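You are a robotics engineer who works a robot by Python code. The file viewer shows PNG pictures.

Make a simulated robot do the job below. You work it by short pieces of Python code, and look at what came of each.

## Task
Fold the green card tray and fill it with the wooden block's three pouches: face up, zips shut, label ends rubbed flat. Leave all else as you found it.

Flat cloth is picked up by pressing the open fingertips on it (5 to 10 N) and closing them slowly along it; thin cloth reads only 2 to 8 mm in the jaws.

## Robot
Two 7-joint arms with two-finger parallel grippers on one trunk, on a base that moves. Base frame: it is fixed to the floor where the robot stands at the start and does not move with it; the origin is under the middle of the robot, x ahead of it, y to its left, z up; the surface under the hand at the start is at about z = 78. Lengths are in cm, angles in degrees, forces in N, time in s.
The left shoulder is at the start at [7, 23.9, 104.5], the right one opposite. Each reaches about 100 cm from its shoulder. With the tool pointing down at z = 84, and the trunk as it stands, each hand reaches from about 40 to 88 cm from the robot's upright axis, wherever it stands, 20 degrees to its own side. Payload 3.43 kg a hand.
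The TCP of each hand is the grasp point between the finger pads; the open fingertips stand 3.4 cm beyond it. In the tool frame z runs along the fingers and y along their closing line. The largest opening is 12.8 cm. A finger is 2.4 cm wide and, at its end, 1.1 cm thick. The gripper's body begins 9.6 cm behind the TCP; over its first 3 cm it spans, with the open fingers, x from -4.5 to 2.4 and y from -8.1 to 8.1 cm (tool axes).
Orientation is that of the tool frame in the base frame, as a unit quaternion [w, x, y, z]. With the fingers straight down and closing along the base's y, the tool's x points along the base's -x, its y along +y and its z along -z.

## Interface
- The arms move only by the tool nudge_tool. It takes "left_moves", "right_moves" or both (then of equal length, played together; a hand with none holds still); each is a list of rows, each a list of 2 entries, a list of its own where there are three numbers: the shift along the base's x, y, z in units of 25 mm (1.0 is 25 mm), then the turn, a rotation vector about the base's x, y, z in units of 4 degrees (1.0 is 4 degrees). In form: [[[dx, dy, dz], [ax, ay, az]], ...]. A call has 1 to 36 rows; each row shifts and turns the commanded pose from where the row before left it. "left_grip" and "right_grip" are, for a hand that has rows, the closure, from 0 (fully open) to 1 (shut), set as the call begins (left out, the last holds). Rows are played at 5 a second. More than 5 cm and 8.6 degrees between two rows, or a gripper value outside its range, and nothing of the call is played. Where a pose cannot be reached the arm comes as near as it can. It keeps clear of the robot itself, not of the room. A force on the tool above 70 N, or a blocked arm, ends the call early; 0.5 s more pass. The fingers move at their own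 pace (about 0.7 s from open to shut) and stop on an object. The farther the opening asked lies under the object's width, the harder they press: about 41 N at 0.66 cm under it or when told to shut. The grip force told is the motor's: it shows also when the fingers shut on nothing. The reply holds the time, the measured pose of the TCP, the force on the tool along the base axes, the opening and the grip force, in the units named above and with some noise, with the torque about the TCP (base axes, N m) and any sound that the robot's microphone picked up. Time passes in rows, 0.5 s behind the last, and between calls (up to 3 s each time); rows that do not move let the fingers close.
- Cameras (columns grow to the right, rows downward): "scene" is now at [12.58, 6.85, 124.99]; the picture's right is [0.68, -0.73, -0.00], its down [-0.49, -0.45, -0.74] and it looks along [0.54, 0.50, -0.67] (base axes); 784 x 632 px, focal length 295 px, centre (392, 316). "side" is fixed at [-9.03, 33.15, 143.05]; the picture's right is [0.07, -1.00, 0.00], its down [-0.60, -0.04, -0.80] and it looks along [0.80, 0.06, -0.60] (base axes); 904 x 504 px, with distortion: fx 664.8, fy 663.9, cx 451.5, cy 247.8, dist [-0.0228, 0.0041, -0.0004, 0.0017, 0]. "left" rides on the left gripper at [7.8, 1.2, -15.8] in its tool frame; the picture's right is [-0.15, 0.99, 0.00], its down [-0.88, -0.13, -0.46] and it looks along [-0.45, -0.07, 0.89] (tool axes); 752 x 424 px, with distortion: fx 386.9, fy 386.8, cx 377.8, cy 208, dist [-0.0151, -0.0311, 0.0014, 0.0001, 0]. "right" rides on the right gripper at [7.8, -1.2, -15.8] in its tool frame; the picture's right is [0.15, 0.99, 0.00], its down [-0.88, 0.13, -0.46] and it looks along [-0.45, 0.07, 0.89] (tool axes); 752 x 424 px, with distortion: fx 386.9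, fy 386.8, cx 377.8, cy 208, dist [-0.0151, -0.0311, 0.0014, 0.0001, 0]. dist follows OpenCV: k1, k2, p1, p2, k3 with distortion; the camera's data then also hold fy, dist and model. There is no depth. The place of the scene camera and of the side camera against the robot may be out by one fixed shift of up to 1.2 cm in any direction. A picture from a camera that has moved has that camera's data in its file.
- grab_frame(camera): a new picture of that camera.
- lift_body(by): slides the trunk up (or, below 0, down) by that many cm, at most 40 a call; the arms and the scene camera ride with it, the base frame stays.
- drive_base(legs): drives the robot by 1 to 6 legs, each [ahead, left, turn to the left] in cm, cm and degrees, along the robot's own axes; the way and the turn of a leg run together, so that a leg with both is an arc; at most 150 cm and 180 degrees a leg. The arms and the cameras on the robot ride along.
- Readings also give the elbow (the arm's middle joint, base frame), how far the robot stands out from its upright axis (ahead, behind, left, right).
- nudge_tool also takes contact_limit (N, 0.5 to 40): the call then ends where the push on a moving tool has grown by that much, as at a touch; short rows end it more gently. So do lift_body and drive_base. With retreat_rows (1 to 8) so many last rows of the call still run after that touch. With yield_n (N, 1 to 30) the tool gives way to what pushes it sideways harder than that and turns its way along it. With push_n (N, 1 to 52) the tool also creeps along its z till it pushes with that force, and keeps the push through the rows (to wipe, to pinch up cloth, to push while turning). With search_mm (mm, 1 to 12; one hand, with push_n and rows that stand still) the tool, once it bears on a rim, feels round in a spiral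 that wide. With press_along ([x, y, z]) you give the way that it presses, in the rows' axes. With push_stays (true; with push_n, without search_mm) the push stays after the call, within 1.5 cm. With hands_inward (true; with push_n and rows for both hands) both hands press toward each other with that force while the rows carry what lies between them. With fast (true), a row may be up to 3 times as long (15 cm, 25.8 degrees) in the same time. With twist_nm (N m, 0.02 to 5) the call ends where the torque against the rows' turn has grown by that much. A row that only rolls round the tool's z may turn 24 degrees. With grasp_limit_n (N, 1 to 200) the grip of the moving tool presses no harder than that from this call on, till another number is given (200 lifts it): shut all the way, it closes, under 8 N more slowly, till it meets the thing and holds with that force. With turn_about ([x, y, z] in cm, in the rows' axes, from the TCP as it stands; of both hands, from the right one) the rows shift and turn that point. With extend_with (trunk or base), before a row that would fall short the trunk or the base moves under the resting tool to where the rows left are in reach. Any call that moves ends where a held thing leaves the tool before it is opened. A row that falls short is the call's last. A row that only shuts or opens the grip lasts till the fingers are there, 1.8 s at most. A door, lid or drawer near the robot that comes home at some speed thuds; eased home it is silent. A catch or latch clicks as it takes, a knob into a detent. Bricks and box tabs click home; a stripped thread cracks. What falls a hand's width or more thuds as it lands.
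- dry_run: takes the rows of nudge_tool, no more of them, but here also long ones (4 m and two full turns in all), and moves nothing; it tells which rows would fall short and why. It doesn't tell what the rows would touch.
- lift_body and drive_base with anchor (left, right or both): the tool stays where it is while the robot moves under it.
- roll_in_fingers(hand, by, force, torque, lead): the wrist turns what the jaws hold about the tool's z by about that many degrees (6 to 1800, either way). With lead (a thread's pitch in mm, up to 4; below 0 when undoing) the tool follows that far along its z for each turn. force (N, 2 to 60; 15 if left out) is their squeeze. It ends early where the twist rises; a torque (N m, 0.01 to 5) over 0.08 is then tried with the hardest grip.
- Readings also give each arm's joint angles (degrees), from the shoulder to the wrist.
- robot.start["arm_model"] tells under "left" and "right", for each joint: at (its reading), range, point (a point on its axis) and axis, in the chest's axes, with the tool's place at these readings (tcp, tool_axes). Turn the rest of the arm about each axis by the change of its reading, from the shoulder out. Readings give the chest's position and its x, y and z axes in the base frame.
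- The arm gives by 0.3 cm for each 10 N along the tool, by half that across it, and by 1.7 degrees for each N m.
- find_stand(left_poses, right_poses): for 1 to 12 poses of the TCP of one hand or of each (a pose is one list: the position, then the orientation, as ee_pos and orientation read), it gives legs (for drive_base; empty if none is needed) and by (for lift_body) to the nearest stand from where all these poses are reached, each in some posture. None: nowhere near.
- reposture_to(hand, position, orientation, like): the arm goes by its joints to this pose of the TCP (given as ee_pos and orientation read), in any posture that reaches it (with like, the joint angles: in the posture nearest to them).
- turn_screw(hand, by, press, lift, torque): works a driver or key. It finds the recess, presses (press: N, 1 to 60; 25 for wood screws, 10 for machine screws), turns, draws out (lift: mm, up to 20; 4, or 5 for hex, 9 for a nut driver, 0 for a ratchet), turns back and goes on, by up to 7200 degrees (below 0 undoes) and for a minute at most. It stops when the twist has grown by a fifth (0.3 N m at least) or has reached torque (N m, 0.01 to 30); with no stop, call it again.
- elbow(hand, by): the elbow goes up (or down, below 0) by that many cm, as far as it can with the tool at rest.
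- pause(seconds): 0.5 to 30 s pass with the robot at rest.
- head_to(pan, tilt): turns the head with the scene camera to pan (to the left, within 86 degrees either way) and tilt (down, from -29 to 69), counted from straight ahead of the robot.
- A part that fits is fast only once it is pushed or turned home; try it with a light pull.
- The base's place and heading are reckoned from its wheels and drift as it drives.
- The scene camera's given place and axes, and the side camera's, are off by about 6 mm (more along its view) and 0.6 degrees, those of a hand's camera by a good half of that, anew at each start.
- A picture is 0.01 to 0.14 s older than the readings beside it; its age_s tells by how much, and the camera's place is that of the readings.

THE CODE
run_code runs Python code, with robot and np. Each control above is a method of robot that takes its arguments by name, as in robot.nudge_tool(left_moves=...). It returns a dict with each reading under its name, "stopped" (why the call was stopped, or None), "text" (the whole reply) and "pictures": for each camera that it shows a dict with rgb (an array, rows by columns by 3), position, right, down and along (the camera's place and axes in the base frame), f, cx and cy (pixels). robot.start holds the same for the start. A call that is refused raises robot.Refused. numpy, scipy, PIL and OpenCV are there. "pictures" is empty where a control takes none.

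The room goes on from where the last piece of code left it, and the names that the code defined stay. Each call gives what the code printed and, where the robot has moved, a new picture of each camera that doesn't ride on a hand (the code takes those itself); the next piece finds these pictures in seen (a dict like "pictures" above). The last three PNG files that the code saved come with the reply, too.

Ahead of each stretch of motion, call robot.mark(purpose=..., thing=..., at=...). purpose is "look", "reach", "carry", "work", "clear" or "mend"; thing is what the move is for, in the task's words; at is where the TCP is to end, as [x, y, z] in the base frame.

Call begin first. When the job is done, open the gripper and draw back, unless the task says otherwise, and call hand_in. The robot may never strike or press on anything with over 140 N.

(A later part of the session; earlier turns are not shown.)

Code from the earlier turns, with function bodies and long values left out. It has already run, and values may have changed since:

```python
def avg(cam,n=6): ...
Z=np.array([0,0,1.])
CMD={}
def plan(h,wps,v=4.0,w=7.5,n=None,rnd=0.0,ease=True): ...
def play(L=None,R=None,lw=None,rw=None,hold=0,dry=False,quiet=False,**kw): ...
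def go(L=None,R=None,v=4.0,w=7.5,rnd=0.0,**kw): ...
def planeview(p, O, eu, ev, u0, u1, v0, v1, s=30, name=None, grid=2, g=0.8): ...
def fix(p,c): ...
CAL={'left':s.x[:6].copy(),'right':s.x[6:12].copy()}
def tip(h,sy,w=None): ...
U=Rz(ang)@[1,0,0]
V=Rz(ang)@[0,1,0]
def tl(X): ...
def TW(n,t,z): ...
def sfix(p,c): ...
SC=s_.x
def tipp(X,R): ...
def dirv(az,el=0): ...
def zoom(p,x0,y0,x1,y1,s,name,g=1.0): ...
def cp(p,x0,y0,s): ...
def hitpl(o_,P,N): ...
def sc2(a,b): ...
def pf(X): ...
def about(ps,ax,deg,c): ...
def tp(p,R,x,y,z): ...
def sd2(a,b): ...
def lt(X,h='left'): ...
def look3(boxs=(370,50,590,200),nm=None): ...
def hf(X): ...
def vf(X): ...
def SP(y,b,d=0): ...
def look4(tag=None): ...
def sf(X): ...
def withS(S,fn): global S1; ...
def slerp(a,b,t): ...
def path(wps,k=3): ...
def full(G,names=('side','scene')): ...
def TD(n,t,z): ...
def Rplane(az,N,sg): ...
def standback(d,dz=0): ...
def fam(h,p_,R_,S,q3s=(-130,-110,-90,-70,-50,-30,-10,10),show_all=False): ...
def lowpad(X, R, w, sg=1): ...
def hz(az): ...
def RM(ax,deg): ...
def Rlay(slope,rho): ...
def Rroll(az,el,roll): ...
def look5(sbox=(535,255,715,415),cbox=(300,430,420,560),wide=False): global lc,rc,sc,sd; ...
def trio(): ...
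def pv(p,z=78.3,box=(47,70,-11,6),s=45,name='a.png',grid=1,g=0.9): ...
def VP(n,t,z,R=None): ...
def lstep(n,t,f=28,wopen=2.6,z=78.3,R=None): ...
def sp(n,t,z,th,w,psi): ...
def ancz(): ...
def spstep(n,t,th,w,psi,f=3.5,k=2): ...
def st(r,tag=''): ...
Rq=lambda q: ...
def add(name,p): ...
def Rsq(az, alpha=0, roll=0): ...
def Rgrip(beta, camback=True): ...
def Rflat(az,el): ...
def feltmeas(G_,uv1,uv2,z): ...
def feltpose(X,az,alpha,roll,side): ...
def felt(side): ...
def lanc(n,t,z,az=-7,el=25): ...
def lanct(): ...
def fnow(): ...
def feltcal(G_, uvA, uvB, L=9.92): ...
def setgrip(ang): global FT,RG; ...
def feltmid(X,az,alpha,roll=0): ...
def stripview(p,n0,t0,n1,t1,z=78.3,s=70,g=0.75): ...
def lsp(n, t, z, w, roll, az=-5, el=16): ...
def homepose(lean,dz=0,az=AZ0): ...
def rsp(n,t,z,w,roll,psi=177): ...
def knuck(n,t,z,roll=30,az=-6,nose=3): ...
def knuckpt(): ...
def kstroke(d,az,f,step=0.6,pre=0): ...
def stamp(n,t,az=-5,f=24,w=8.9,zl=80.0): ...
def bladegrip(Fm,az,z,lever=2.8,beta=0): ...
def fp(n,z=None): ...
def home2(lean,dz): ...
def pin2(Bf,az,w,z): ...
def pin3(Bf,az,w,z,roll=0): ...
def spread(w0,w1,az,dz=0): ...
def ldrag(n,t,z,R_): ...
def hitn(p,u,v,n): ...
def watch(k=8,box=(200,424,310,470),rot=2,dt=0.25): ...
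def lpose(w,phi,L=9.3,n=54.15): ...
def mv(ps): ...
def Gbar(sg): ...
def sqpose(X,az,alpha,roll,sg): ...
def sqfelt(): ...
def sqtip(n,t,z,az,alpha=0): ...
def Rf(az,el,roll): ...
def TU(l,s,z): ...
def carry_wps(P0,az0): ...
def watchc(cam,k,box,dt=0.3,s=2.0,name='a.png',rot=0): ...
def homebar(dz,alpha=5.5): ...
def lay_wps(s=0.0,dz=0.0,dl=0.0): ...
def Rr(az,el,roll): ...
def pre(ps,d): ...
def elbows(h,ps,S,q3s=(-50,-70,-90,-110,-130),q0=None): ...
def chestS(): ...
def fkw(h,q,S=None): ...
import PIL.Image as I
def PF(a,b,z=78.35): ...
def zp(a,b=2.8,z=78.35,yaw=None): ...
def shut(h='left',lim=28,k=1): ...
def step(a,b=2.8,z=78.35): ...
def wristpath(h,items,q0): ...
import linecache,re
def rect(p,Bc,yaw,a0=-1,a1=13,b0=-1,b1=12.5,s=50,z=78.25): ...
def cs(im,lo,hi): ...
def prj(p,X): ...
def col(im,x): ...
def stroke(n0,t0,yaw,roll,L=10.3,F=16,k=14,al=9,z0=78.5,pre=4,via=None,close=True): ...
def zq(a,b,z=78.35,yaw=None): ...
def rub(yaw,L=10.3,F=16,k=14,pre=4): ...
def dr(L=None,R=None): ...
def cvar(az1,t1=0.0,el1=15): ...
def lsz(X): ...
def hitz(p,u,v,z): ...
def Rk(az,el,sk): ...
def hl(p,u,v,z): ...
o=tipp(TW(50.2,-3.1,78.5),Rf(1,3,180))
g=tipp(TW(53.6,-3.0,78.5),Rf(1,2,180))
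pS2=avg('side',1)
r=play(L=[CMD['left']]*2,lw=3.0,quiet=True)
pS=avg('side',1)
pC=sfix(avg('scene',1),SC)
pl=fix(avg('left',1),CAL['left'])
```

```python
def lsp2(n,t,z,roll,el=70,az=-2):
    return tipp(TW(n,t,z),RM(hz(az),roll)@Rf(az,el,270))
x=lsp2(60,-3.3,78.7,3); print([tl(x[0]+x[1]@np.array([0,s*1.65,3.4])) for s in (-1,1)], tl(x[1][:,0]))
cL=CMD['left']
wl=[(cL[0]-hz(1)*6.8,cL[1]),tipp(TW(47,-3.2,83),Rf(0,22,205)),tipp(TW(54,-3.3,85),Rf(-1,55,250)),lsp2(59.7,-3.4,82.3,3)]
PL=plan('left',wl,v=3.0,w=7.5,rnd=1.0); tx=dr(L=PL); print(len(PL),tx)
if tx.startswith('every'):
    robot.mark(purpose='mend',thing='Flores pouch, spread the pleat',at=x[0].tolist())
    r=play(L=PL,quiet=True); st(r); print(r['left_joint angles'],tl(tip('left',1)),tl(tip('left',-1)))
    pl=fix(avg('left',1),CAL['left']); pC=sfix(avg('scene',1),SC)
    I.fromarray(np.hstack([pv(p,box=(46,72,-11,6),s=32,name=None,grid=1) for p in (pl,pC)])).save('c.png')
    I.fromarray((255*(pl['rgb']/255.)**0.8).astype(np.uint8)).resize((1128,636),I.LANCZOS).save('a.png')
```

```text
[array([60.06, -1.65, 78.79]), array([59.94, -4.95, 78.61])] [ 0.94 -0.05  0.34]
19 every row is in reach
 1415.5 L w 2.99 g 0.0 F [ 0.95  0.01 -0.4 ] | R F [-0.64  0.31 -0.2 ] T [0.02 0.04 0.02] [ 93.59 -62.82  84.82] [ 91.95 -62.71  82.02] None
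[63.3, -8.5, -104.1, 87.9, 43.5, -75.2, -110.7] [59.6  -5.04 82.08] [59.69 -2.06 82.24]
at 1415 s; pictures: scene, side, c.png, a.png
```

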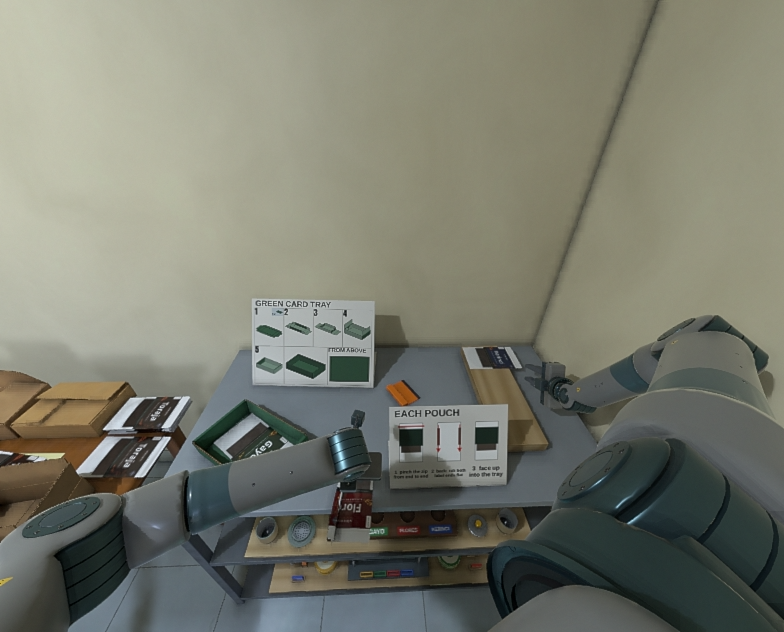

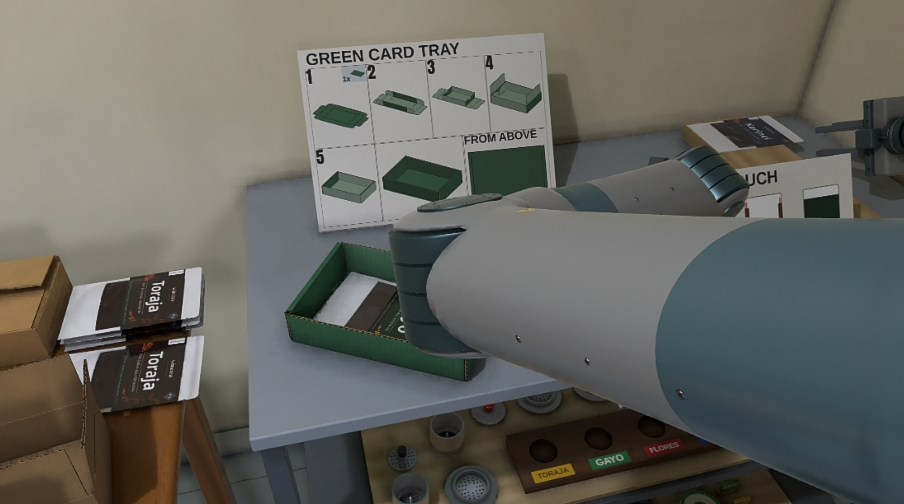

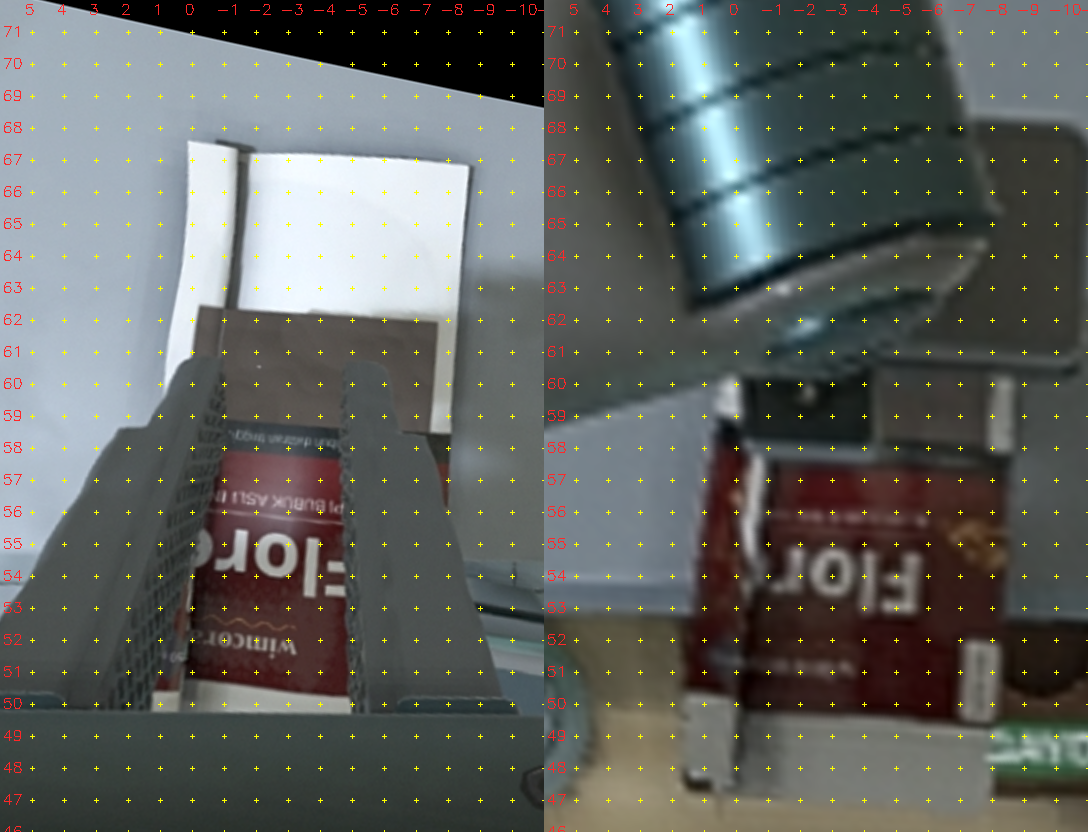

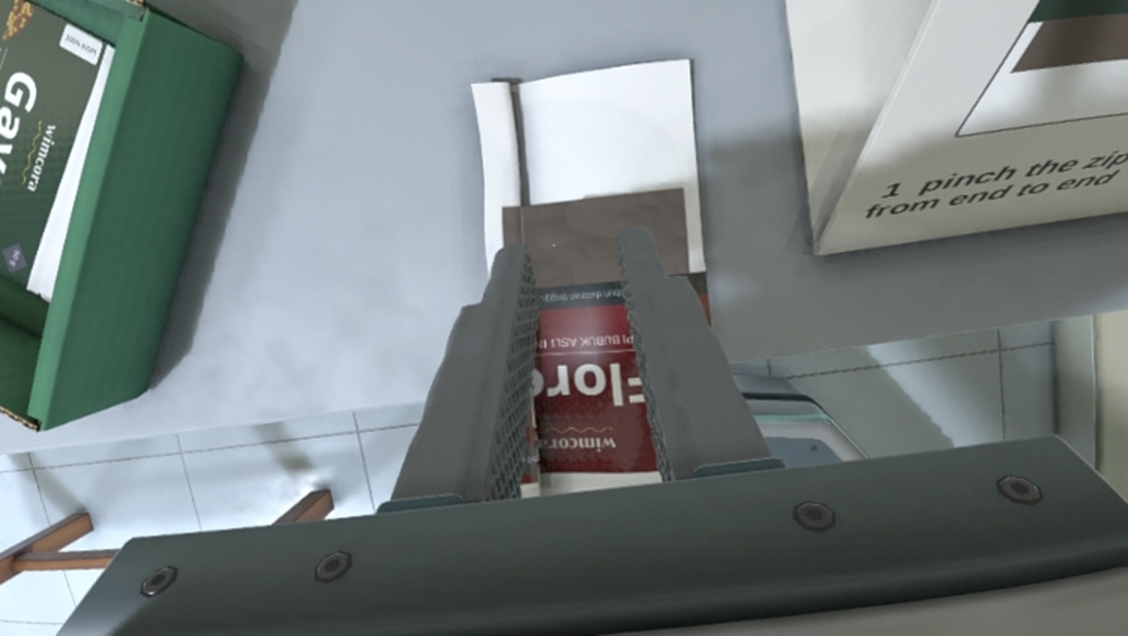

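```python
a0=lsp2(60,-3.5,78.95,3,az=-4)
r=go(L=[a0],v=1.5,lw=1.8,quiet=True); st(r); print(tl(tip('left',1)),tl(tip('left',-1)))
r=play(L=[a0]*2,push_n=3.5,press_along=[0,0,-1],quiet=True); st(r); zc=tl(tip('left',0))[2]; print(zc)
for w_,dt,ro in ((3.0,0.6,2.5),(4.2,1.2,1.8),(5.2,1.7,0)):
    r=play(L=[lsp2(60,-3.5+dt,zc,ro,az=-4)],lw=w_,push_n=4,press_along=[0,0,-1],quiet=True); st(r); zc=tl(tip('left',0))[2]; print(tl(tip('left',1)),tl(tip('left',-1)))
pl0=fix(avg('left',1),CAL['left'])
r=play(L=[lsp2(60,-1.8,zc+0.8,0,az=-4),lsp2(59.3,-1.8,zc+2.3,0,az=-4)],quiet=True); st(r)
pl=fix(avg('left',1),CAL['left']); pC=sfix(avg('scene',1),SC)
I.fromarray(np.hstack([pv(p,box=(46,72,-11,6),s=28,name=None,grid=1) for p in (pl0,pl,pC)])).save('c.png')
```

```text
1416.8 L w 1.75 g 0.0 F [-0.5  -0.26  0.  ] | R F [ 0.   0.  -0.1] T [-0.02  0.02  0.02] [ 93.58 -62.81  84.85] [ 91.95 -62.71  82.04] None
[59.68 -4.34 78.88] [59.8  -2.59 78.97]
 1417.8 L w 1.75 g 0.1 F [-0.88 -0.14  0.5 ] | R F [-0.16 -0.16  1.1 ] T [ 0.03  0.   -0.02] [ 93.58 -62.81  84.83] [ 91.95 -62.71  82.02] None
78.7145409899358
 1419.0 L w 2.98 g 0.1 F [-0.75 -0.39  3.1 ] | R F [-0.51  0.37 -0.3 ] T [ 0.   -0.03 -0.02] [ 93.58 -62.83  84.84] [ 91.94 -62.73  82.03] None
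[59.87 -4.41 78.48] [60.08 -1.44 78.61]
 1420.2 L w 4.14 g 0.0 F [ 0.23 -0.91  2.8 ] | R F [ 0.1  -0.03  0.3 ] T [-0.02 -0.03  0.01] [ 93.57 -62.82  84.83] [ 91.94 -62.72  82.02] None
[59.83 -4.44 78.42] [60.11 -0.31 78.55]
 1421.2 L w 5.16 g 0.0 F [ 0.19 -0.38  3.3 ] | R F [-0.61  0.4   0.6 ] T [-0.    0.03  0.  ] [ 93.57 -62.84  84.85] [ 91.94 -62.74  82.04] None
[59.7  -4.28 78.48] [60.06  0.86 78.51]
 1422.6 L w 5.16 g 0.1 F [0.16 0.16 0.6 ] | R F [-0.5  -0.89 -0.4 ] T [-0.04  0.02 -0.02] [ 93.58 -62.82  84.85] [ 91.95 -62.72  82.04] None
at 1423 s; pictures: scene, side, c.png
```

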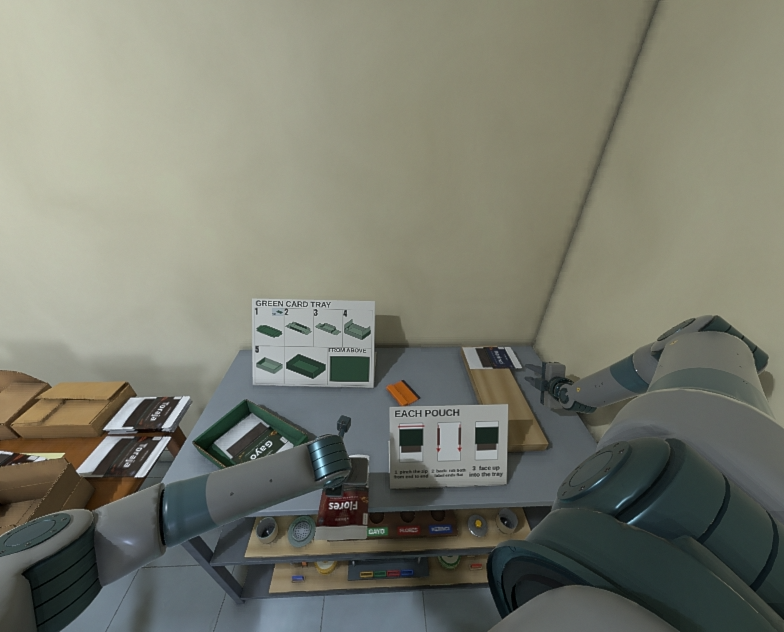

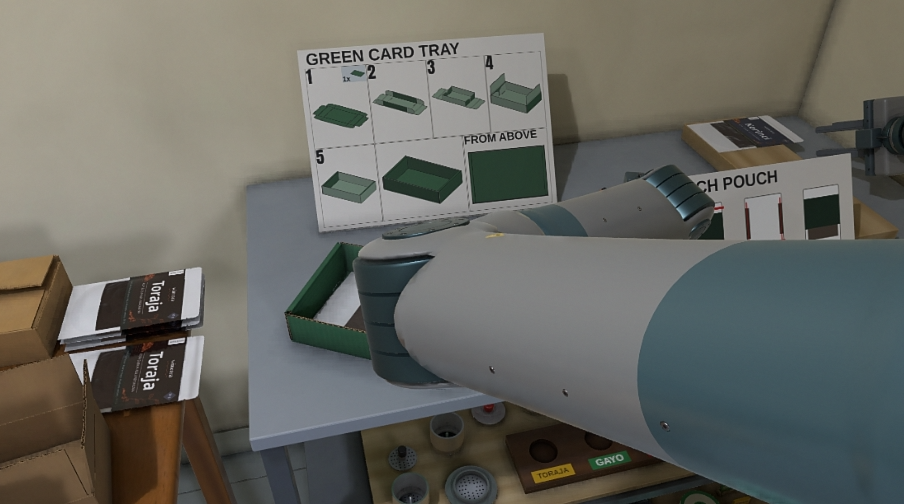

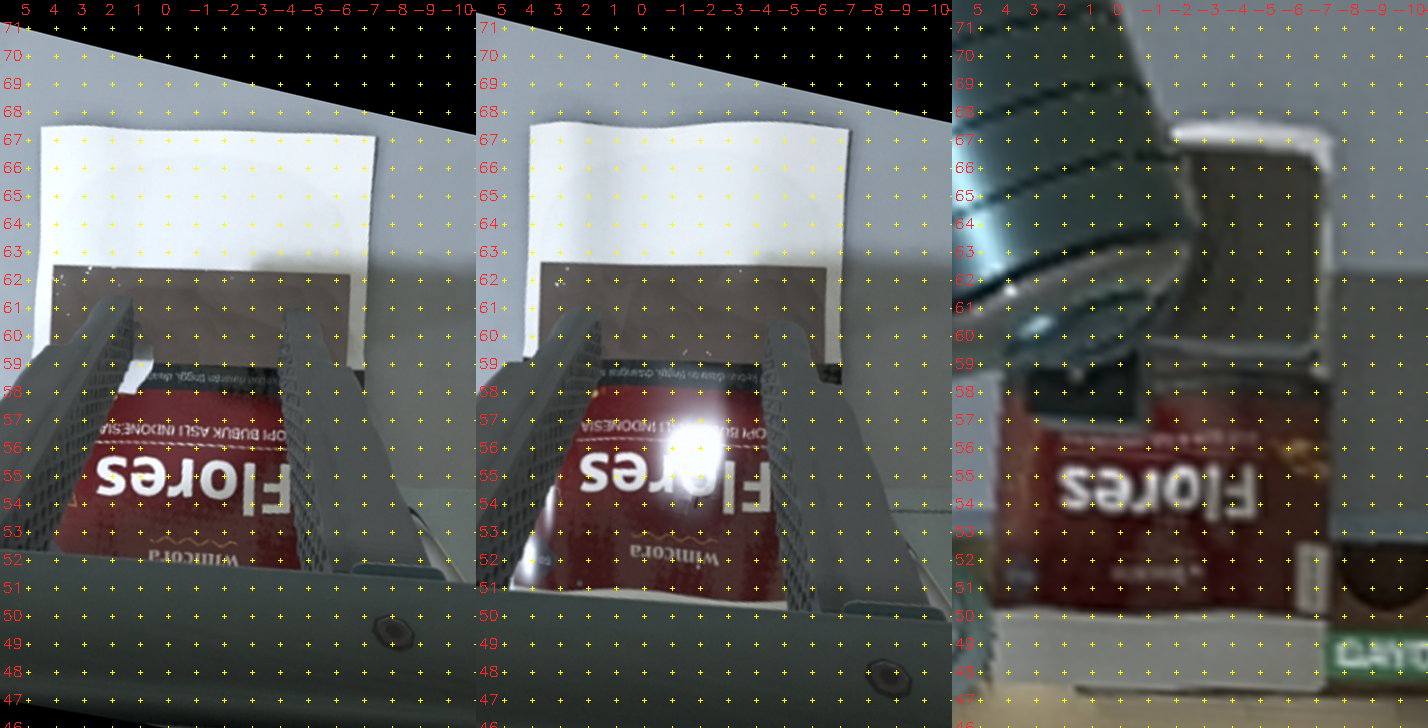

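```python
g=tipp(TW(52.4,-1.4,78.25),Rf(-1,2,180))
wl=[tipp(TW(53,-1.8,85),Rf(-1,52,248)),tipp(TW(45.5,-1.6,82.5),Rf(-1,20,203)),tipp(TW(44.8,-1.4,78.4),Rf(-1,3,181)),tipp(TW(47,-1.4,78.0),Rf(-1,2,180)),g]
PL=plan('left',wl,v=2.4,w=7.5,rnd=1.0); tx=dr(L=PL); print(len(PL),tx)
if tx.startswith('every'):
    robot.mark(purpose='reach',thing='Flores pouch, by its zip end',at=g[0].tolist())
    r=play(L=PL,lw=3.4,quiet=True); st(r); print(r['left_joint angles'],tl(tip('left',0)))
    pS=avg('side',1); pC=sfix(avg('scene',1),SC)
    I.fromarray(np.hstack([pv(p,box=(44,72,-12,8),s=26,name=None,grid=2) for p in (pS,pC)])).save('c.png')
    pl=fix(avg('left',1),CAL['left']); I.fromarray(np.rot90((255*(pl['rgb']/255.)**0.7).astype(np.uint8),1)[220:500]).resize((1272,840),I.LANCZOS).save('a.png')
    def toHang(P0,az0,s=0):
        return [tipp(P0+TD(0.8,1,9.5),Rf(az0+3,15,180)),tipp(TW(57,8,99.5),Rf(17,30,180)),tipp(TU(3,s,102),Rf(45,34,180)),tipp(TU(14.3,s,101),Rf(58.4,30,180))]
    def drape(s=0,dz=0):
        return [tipp(TU(13.8,s,95.6),Rf(58.4,30,180)),tipp(TU(8.5,s,93.2),Rf(58.4,36,180)),tipp(TU(3,s,89.8),Rf(58.4,46,180)),tipp(TU(-1.3,s,86),Rf(58.4,52,180)),tipp(TU(-4.2,s,81.9+dz),Rf(58.4,53,180))]
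    P0=g[0]+g[1][:,2]*3.4
    print(dr(L=plan('left',toHang(P0,-1)+drape(),v=5,w=8,rnd=1.0)))
```

```text
19 every row is in reach
 1426.9 L w 3.38 g 0.0 F [-0.58  1.13 -0.6 ] | R F [ 0.38 -0.12 -0.5 ] T [ 0.04 -0.01  0.02] [ 93.57 -62.8   84.85] [ 91.93 -62.7   82.04] None
[18.8, 10.9, -96.0, 81.0, -83.8, -55.6, 24.2] [52.55 -1.4  78.11]
every row is in reach
at 1427 s; pictures: scene, side, c.png, a.png
```

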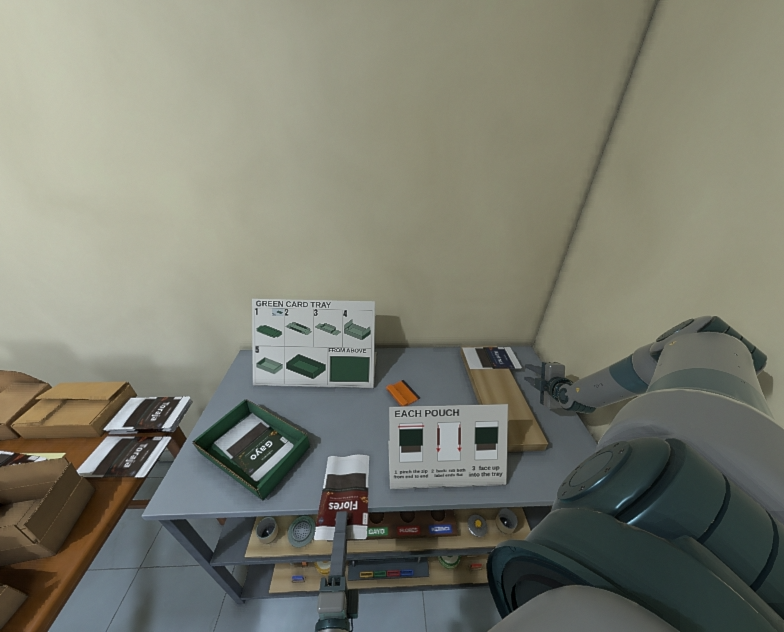

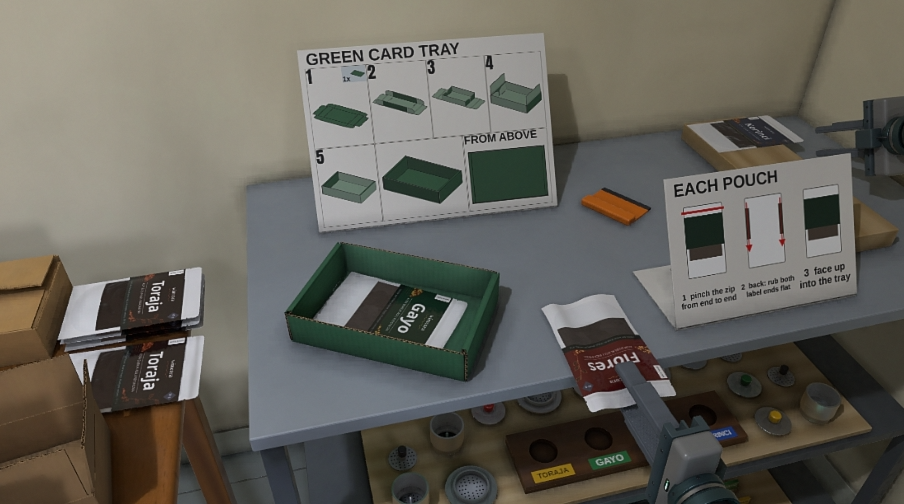

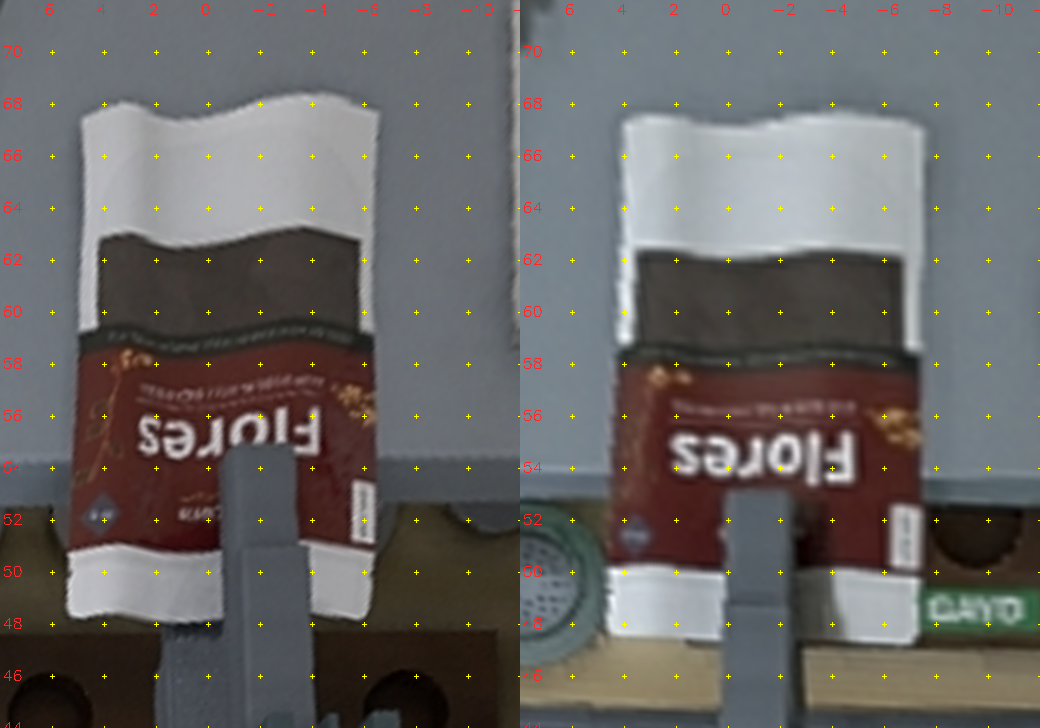

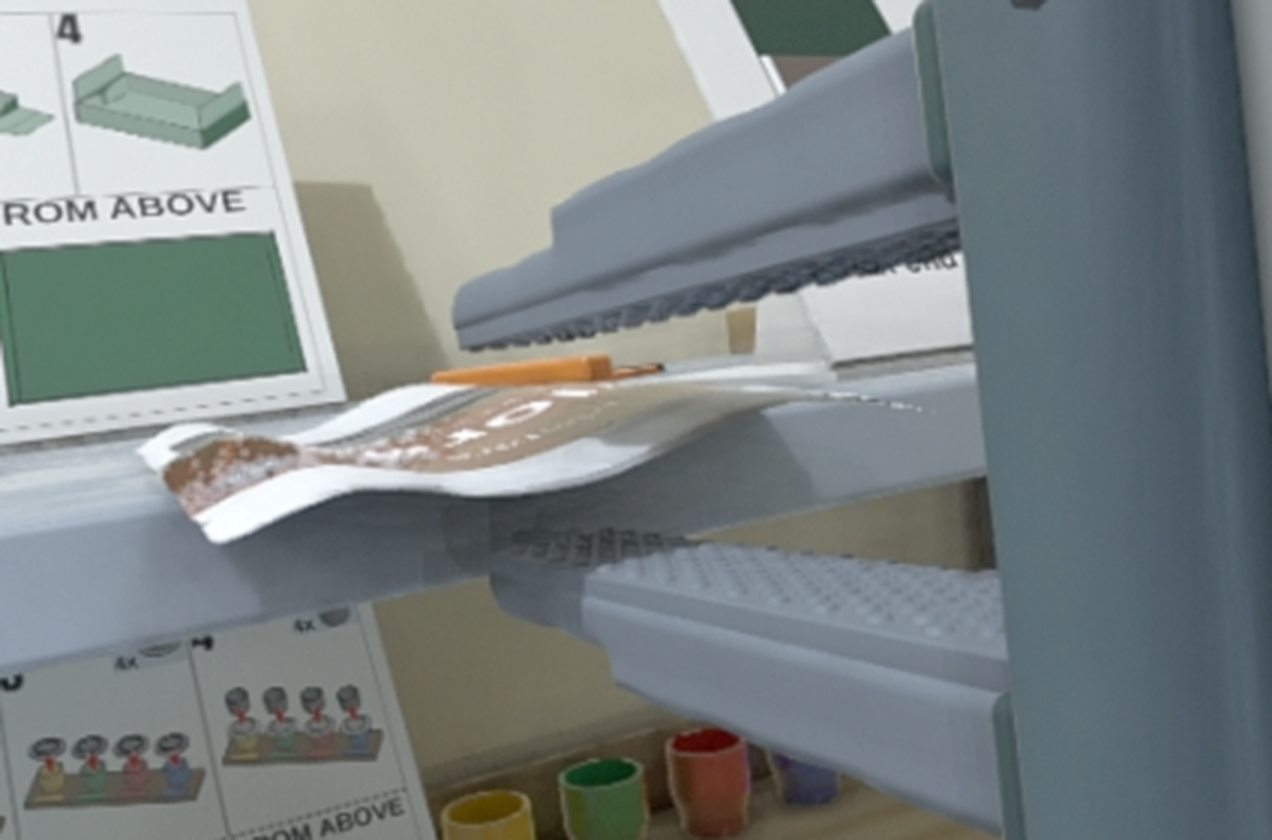

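```python
c=CMD['left']; c=(c[0]+Z*0.3,c[1])
r=play(L=[c]*5,lw=0,grasp_limit_n=6,quiet=True); st(r)
for i in range(2):
    if r['left_gripper_width']>0.3: r=play(L=[c]*2,quiet=True); st(r)
if r['left_gripper_width']<0.3:
    P0=c[0]+c[1][:,2]*3.4
    robot.mark(purpose='carry',thing='Flores pouch, face up into the tray',at=drape()[-1][0].tolist())
    r=go(L=toHang(P0,-1),v=3.8,w=7,rnd=2.0,quiet=True); st(r)
    plh=fix(avg('left',1),CAL['left']); I.fromarray((255*(plh['rgb']/255.)**0.7).astype(np.uint8)).resize((1128,636),I.LANCZOS).save('c.png')
    if not r['stopped']:
        r=go(L=drape(),v=1.7,w=5,rnd=1.0,quiet=True); st(r); print(lsz(tip('left',0)))
    pl=fix(avg('left',1),CAL['left']); I.fromarray((255*(pl['rgb']/255.)**0.7).astype(np.uint8)).resize((1128,636),I.LANCZOS).save('a.png')
    pS=avg('side',1); zoom(pS,280,220,510,385,5,'b.png',0.75)
```

```text
1428.9 L w 0.25 g 0.1 F [0.54 0.04 0.  ] | R F [-0.41  0.34  0.5 ] T [ 0.01 -0.03 -0.02] [ 93.58 -62.81  84.84] [ 91.95 -62.71  82.03] None
 1433.3 L w 0.18 g 5.8 F [-0.4  -0.61 -0.2 ] | R F [ 0.58 -1.13 -0.8 ] T [ 0.01  0.01 -0.02] [ 93.57 -62.81  84.85] [ 91.94 -62.71  82.04] None
 1438.3 L w 0.18 g 5.8 F [0.95 0.33 0.2 ] | R F [-0.07  0.76  0.2 ] T [ 0.02 -0.01  0.03] [ 93.58 -62.81  84.84] [ 91.95 -62.71  82.03] None
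[-4.18 -0.05 81.98]
at 1439 s; pictures: scene, side, c.png, a.png, b.png
```

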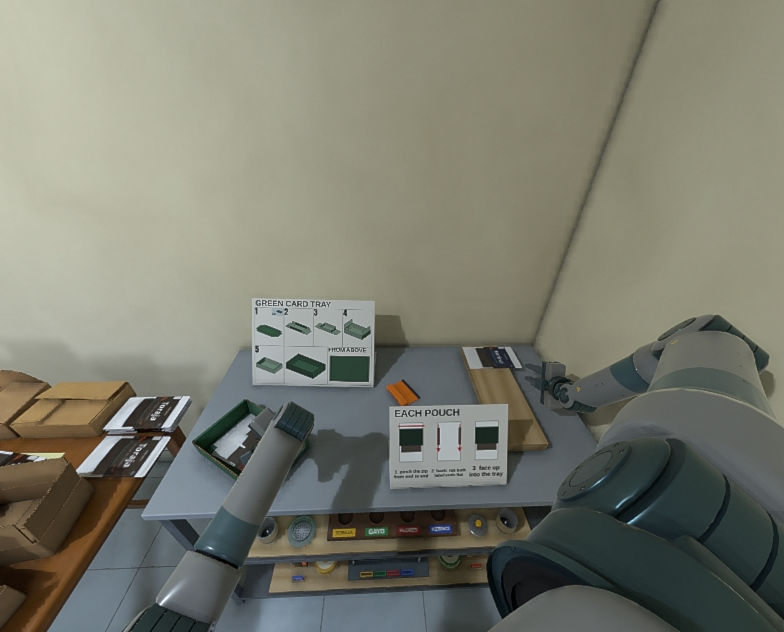

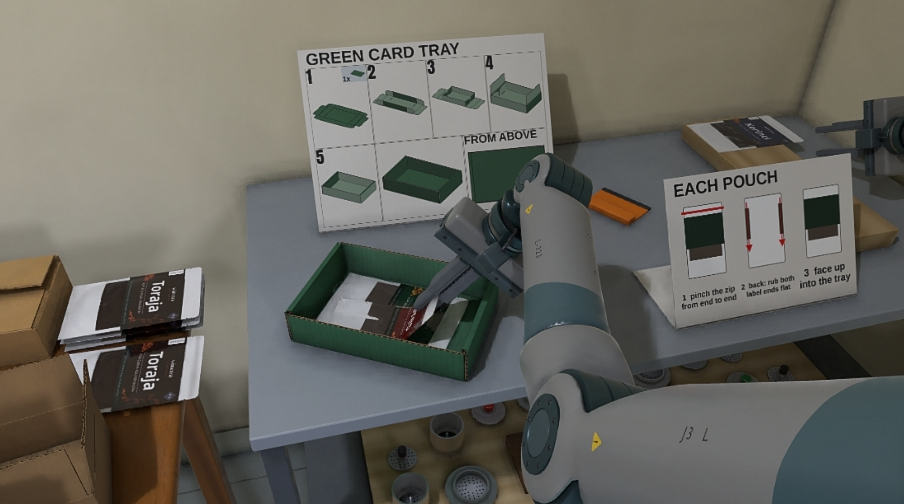

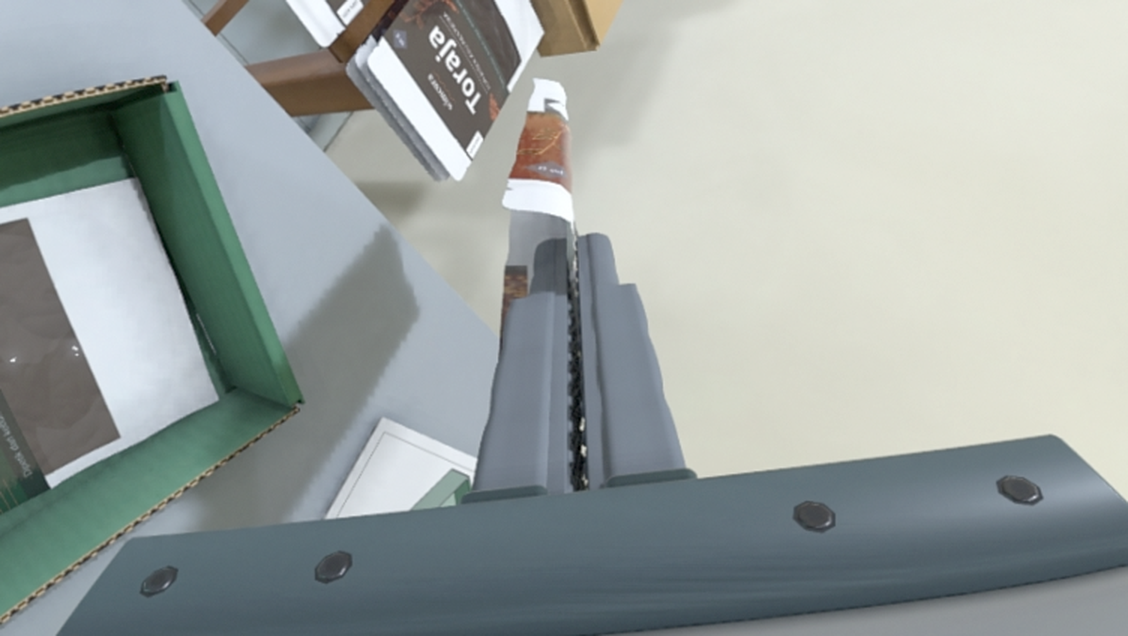

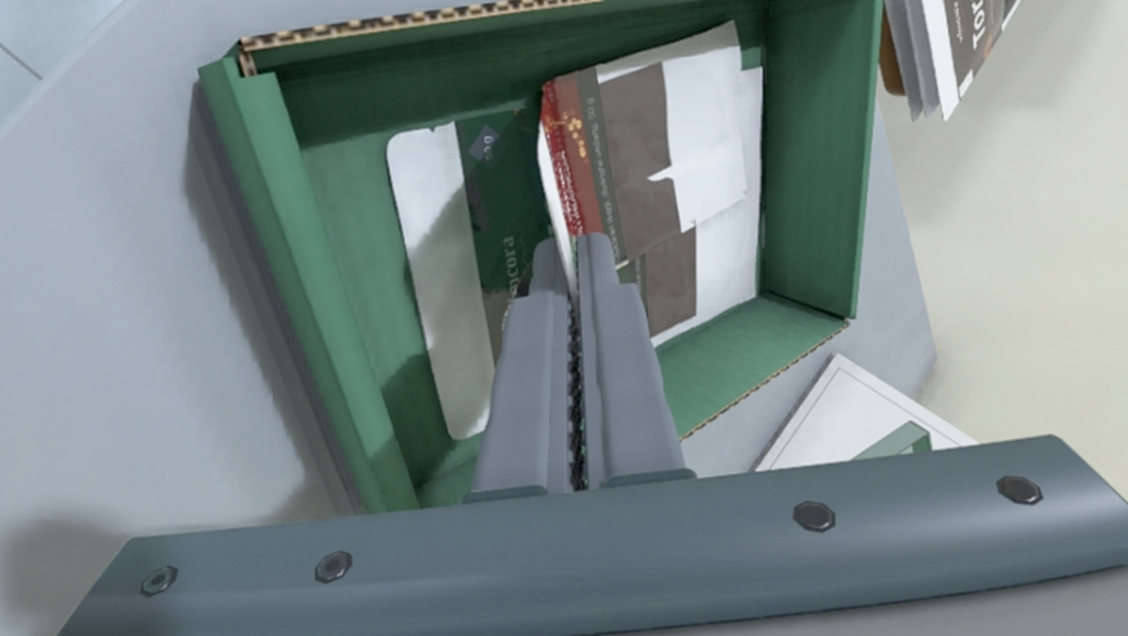

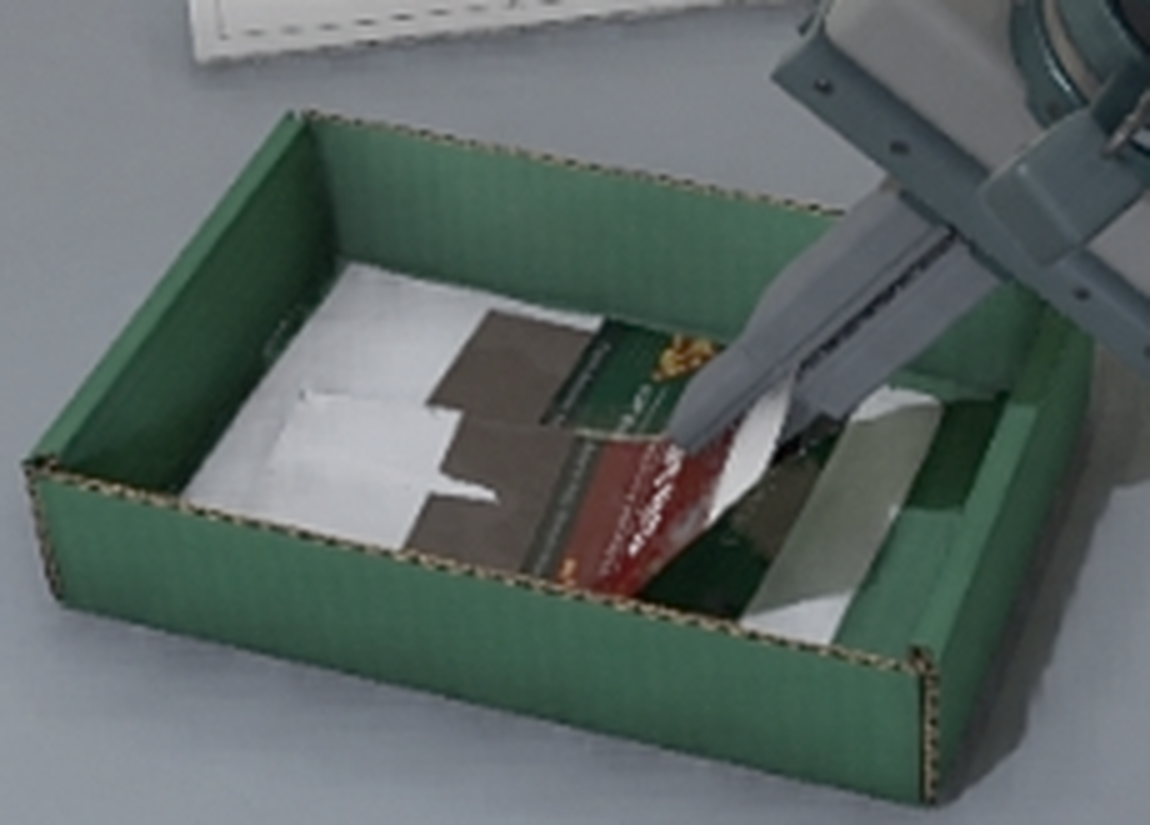

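```python
pl=fix(avg('left',1),CAL['left']); pS=avg('side',1); O=TU(0,0,78.8)
I.fromarray(np.hstack([planeview(p,O,V,-U,-14,14,-10,10,s=32,grid=2) for p in (pl,pS)])).save('a.png')
zoom(pl,330,0,530,260,4.2,'b.png',0.7)
pC=sfix(avg('scene',1),SC); zoom(pC,190,390,320,505,8,'c.png',0.75)
```

```text
at 1445 s; pictures: a.png, b.png, c.png
```

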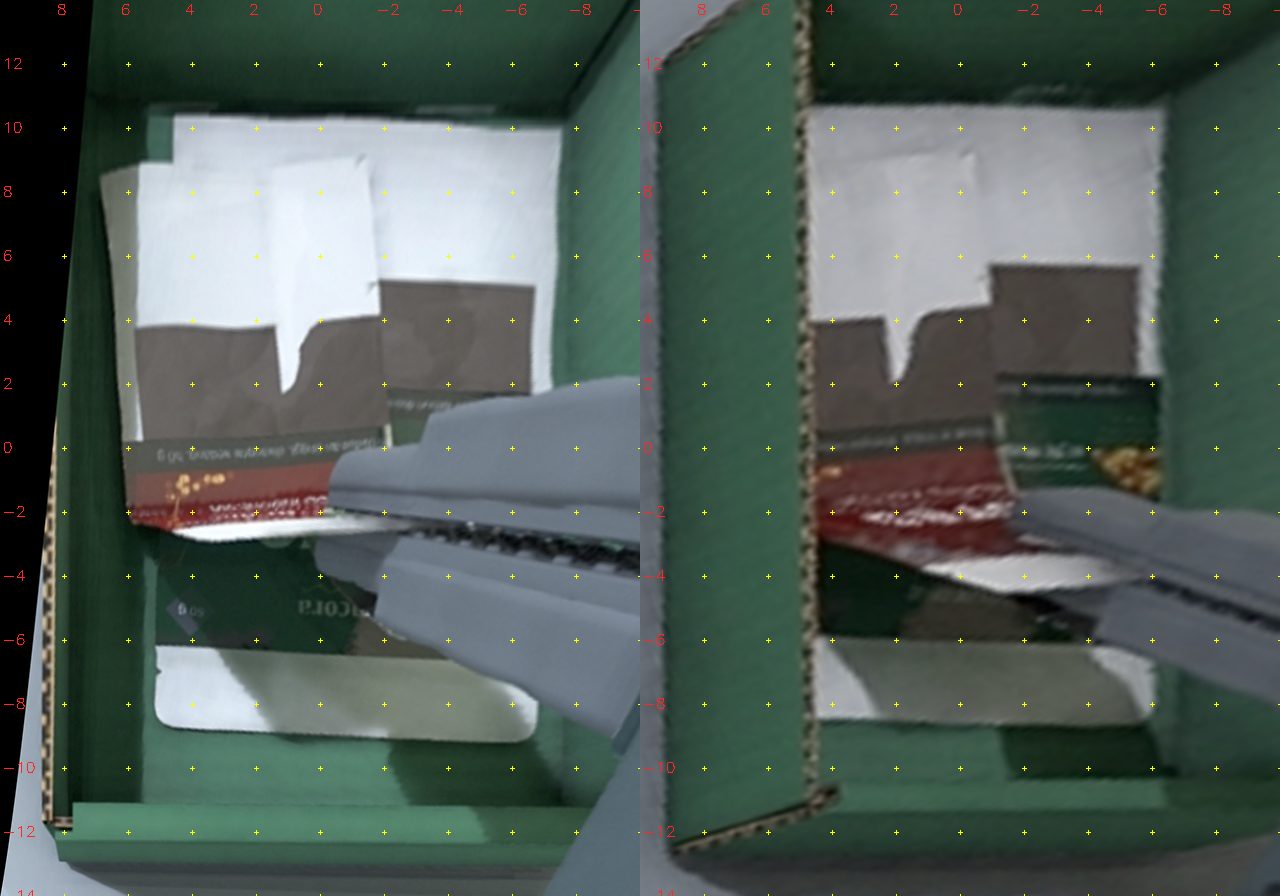

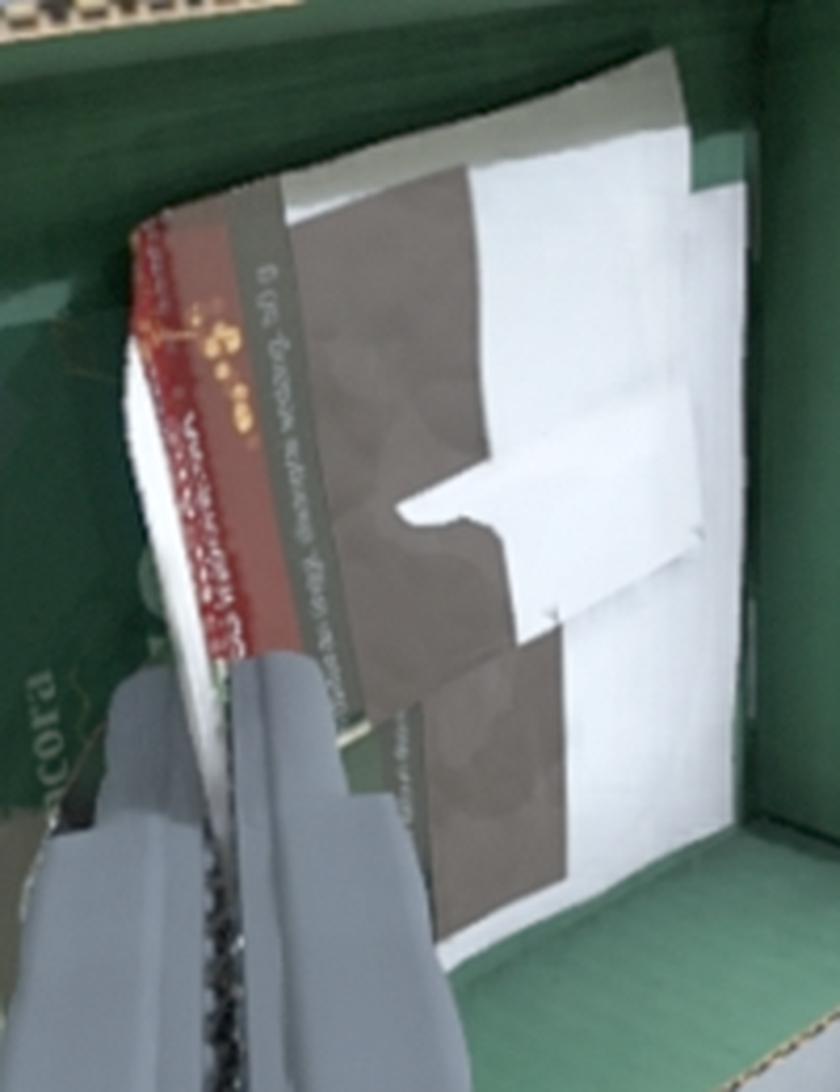

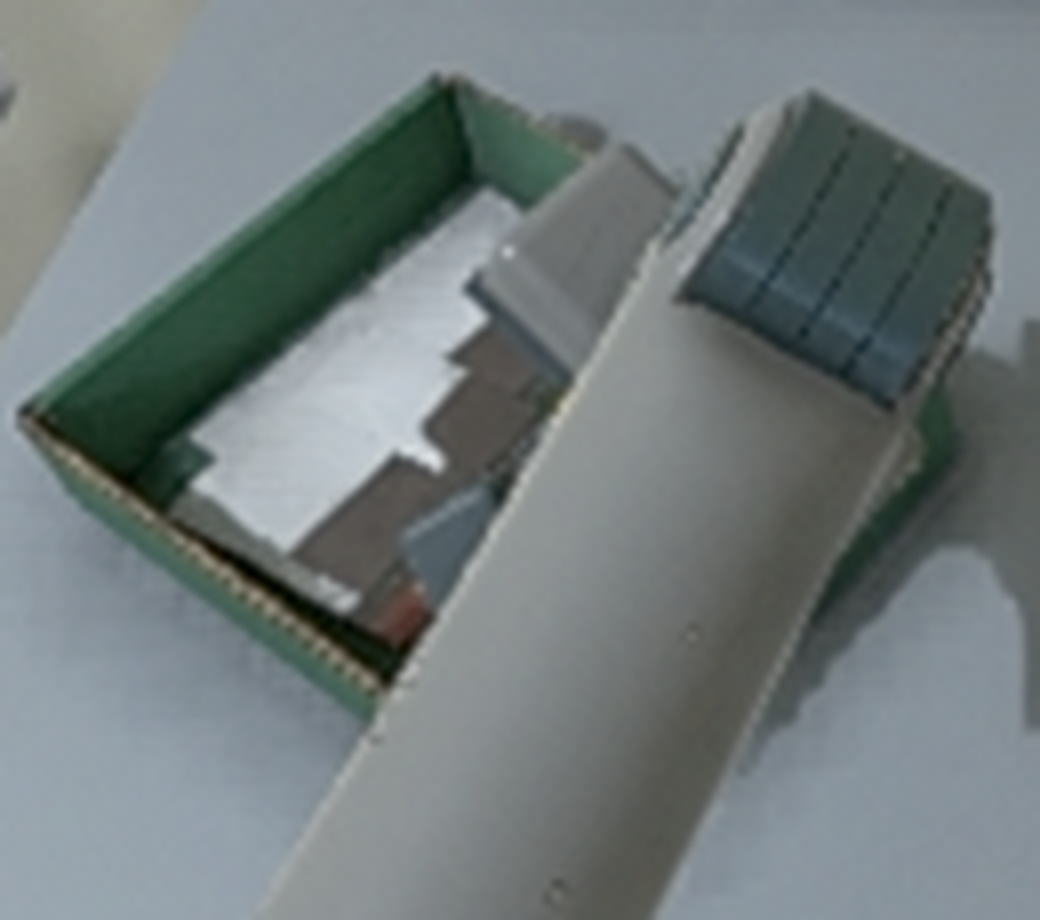

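```python
wl=[tipp(TU(-4.0,-0.3,86.5),Rf(58.4,48,180)),tipp(TU(-4,-1,91.5),Rf(58.4,36,180)),tipp(TU(-4.5,-1.5,94),Rf(58.4,26,180))]
PL=plan('left',wl,v=1.6,w=4,rnd=1.0); tx=dr(L=PL); print(len(PL),tx)
if tx.startswith('every'):
    robot.mark(purpose='mend',thing='Flores pouch, open its folded side',at=wl[-1][0].tolist())
    r=play(L=PL,quiet=True); st(r)
    pl=fix(avg('left',1),CAL['left']); I.fromarray((255*(pl['rgb']/255.)**0.7).astype(np.uint8)).resize((1128,636),I.LANCZOS).save('a.png')
    pS=avg('side',1); zoom(pS,280,180,510,385,5,'b.png',0.75)
    pC=sfix(avg('scene',1),SC); zoom(pC,180,370,330,505,7,'c.png',0.75)
```

```text
10 every row is in reach
 1450.5 L w 0.18 g 5.5 F [-0.32 -0.    0.  ] | R F [ 0.09  0.29 -0.3 ] T [-0.01  0.   -0.01] [ 93.58 -62.81  84.82] [ 91.94 -62.71  82.02] None
at 1452 s; pictures: scene, side, a.png, b.png, c.png
```

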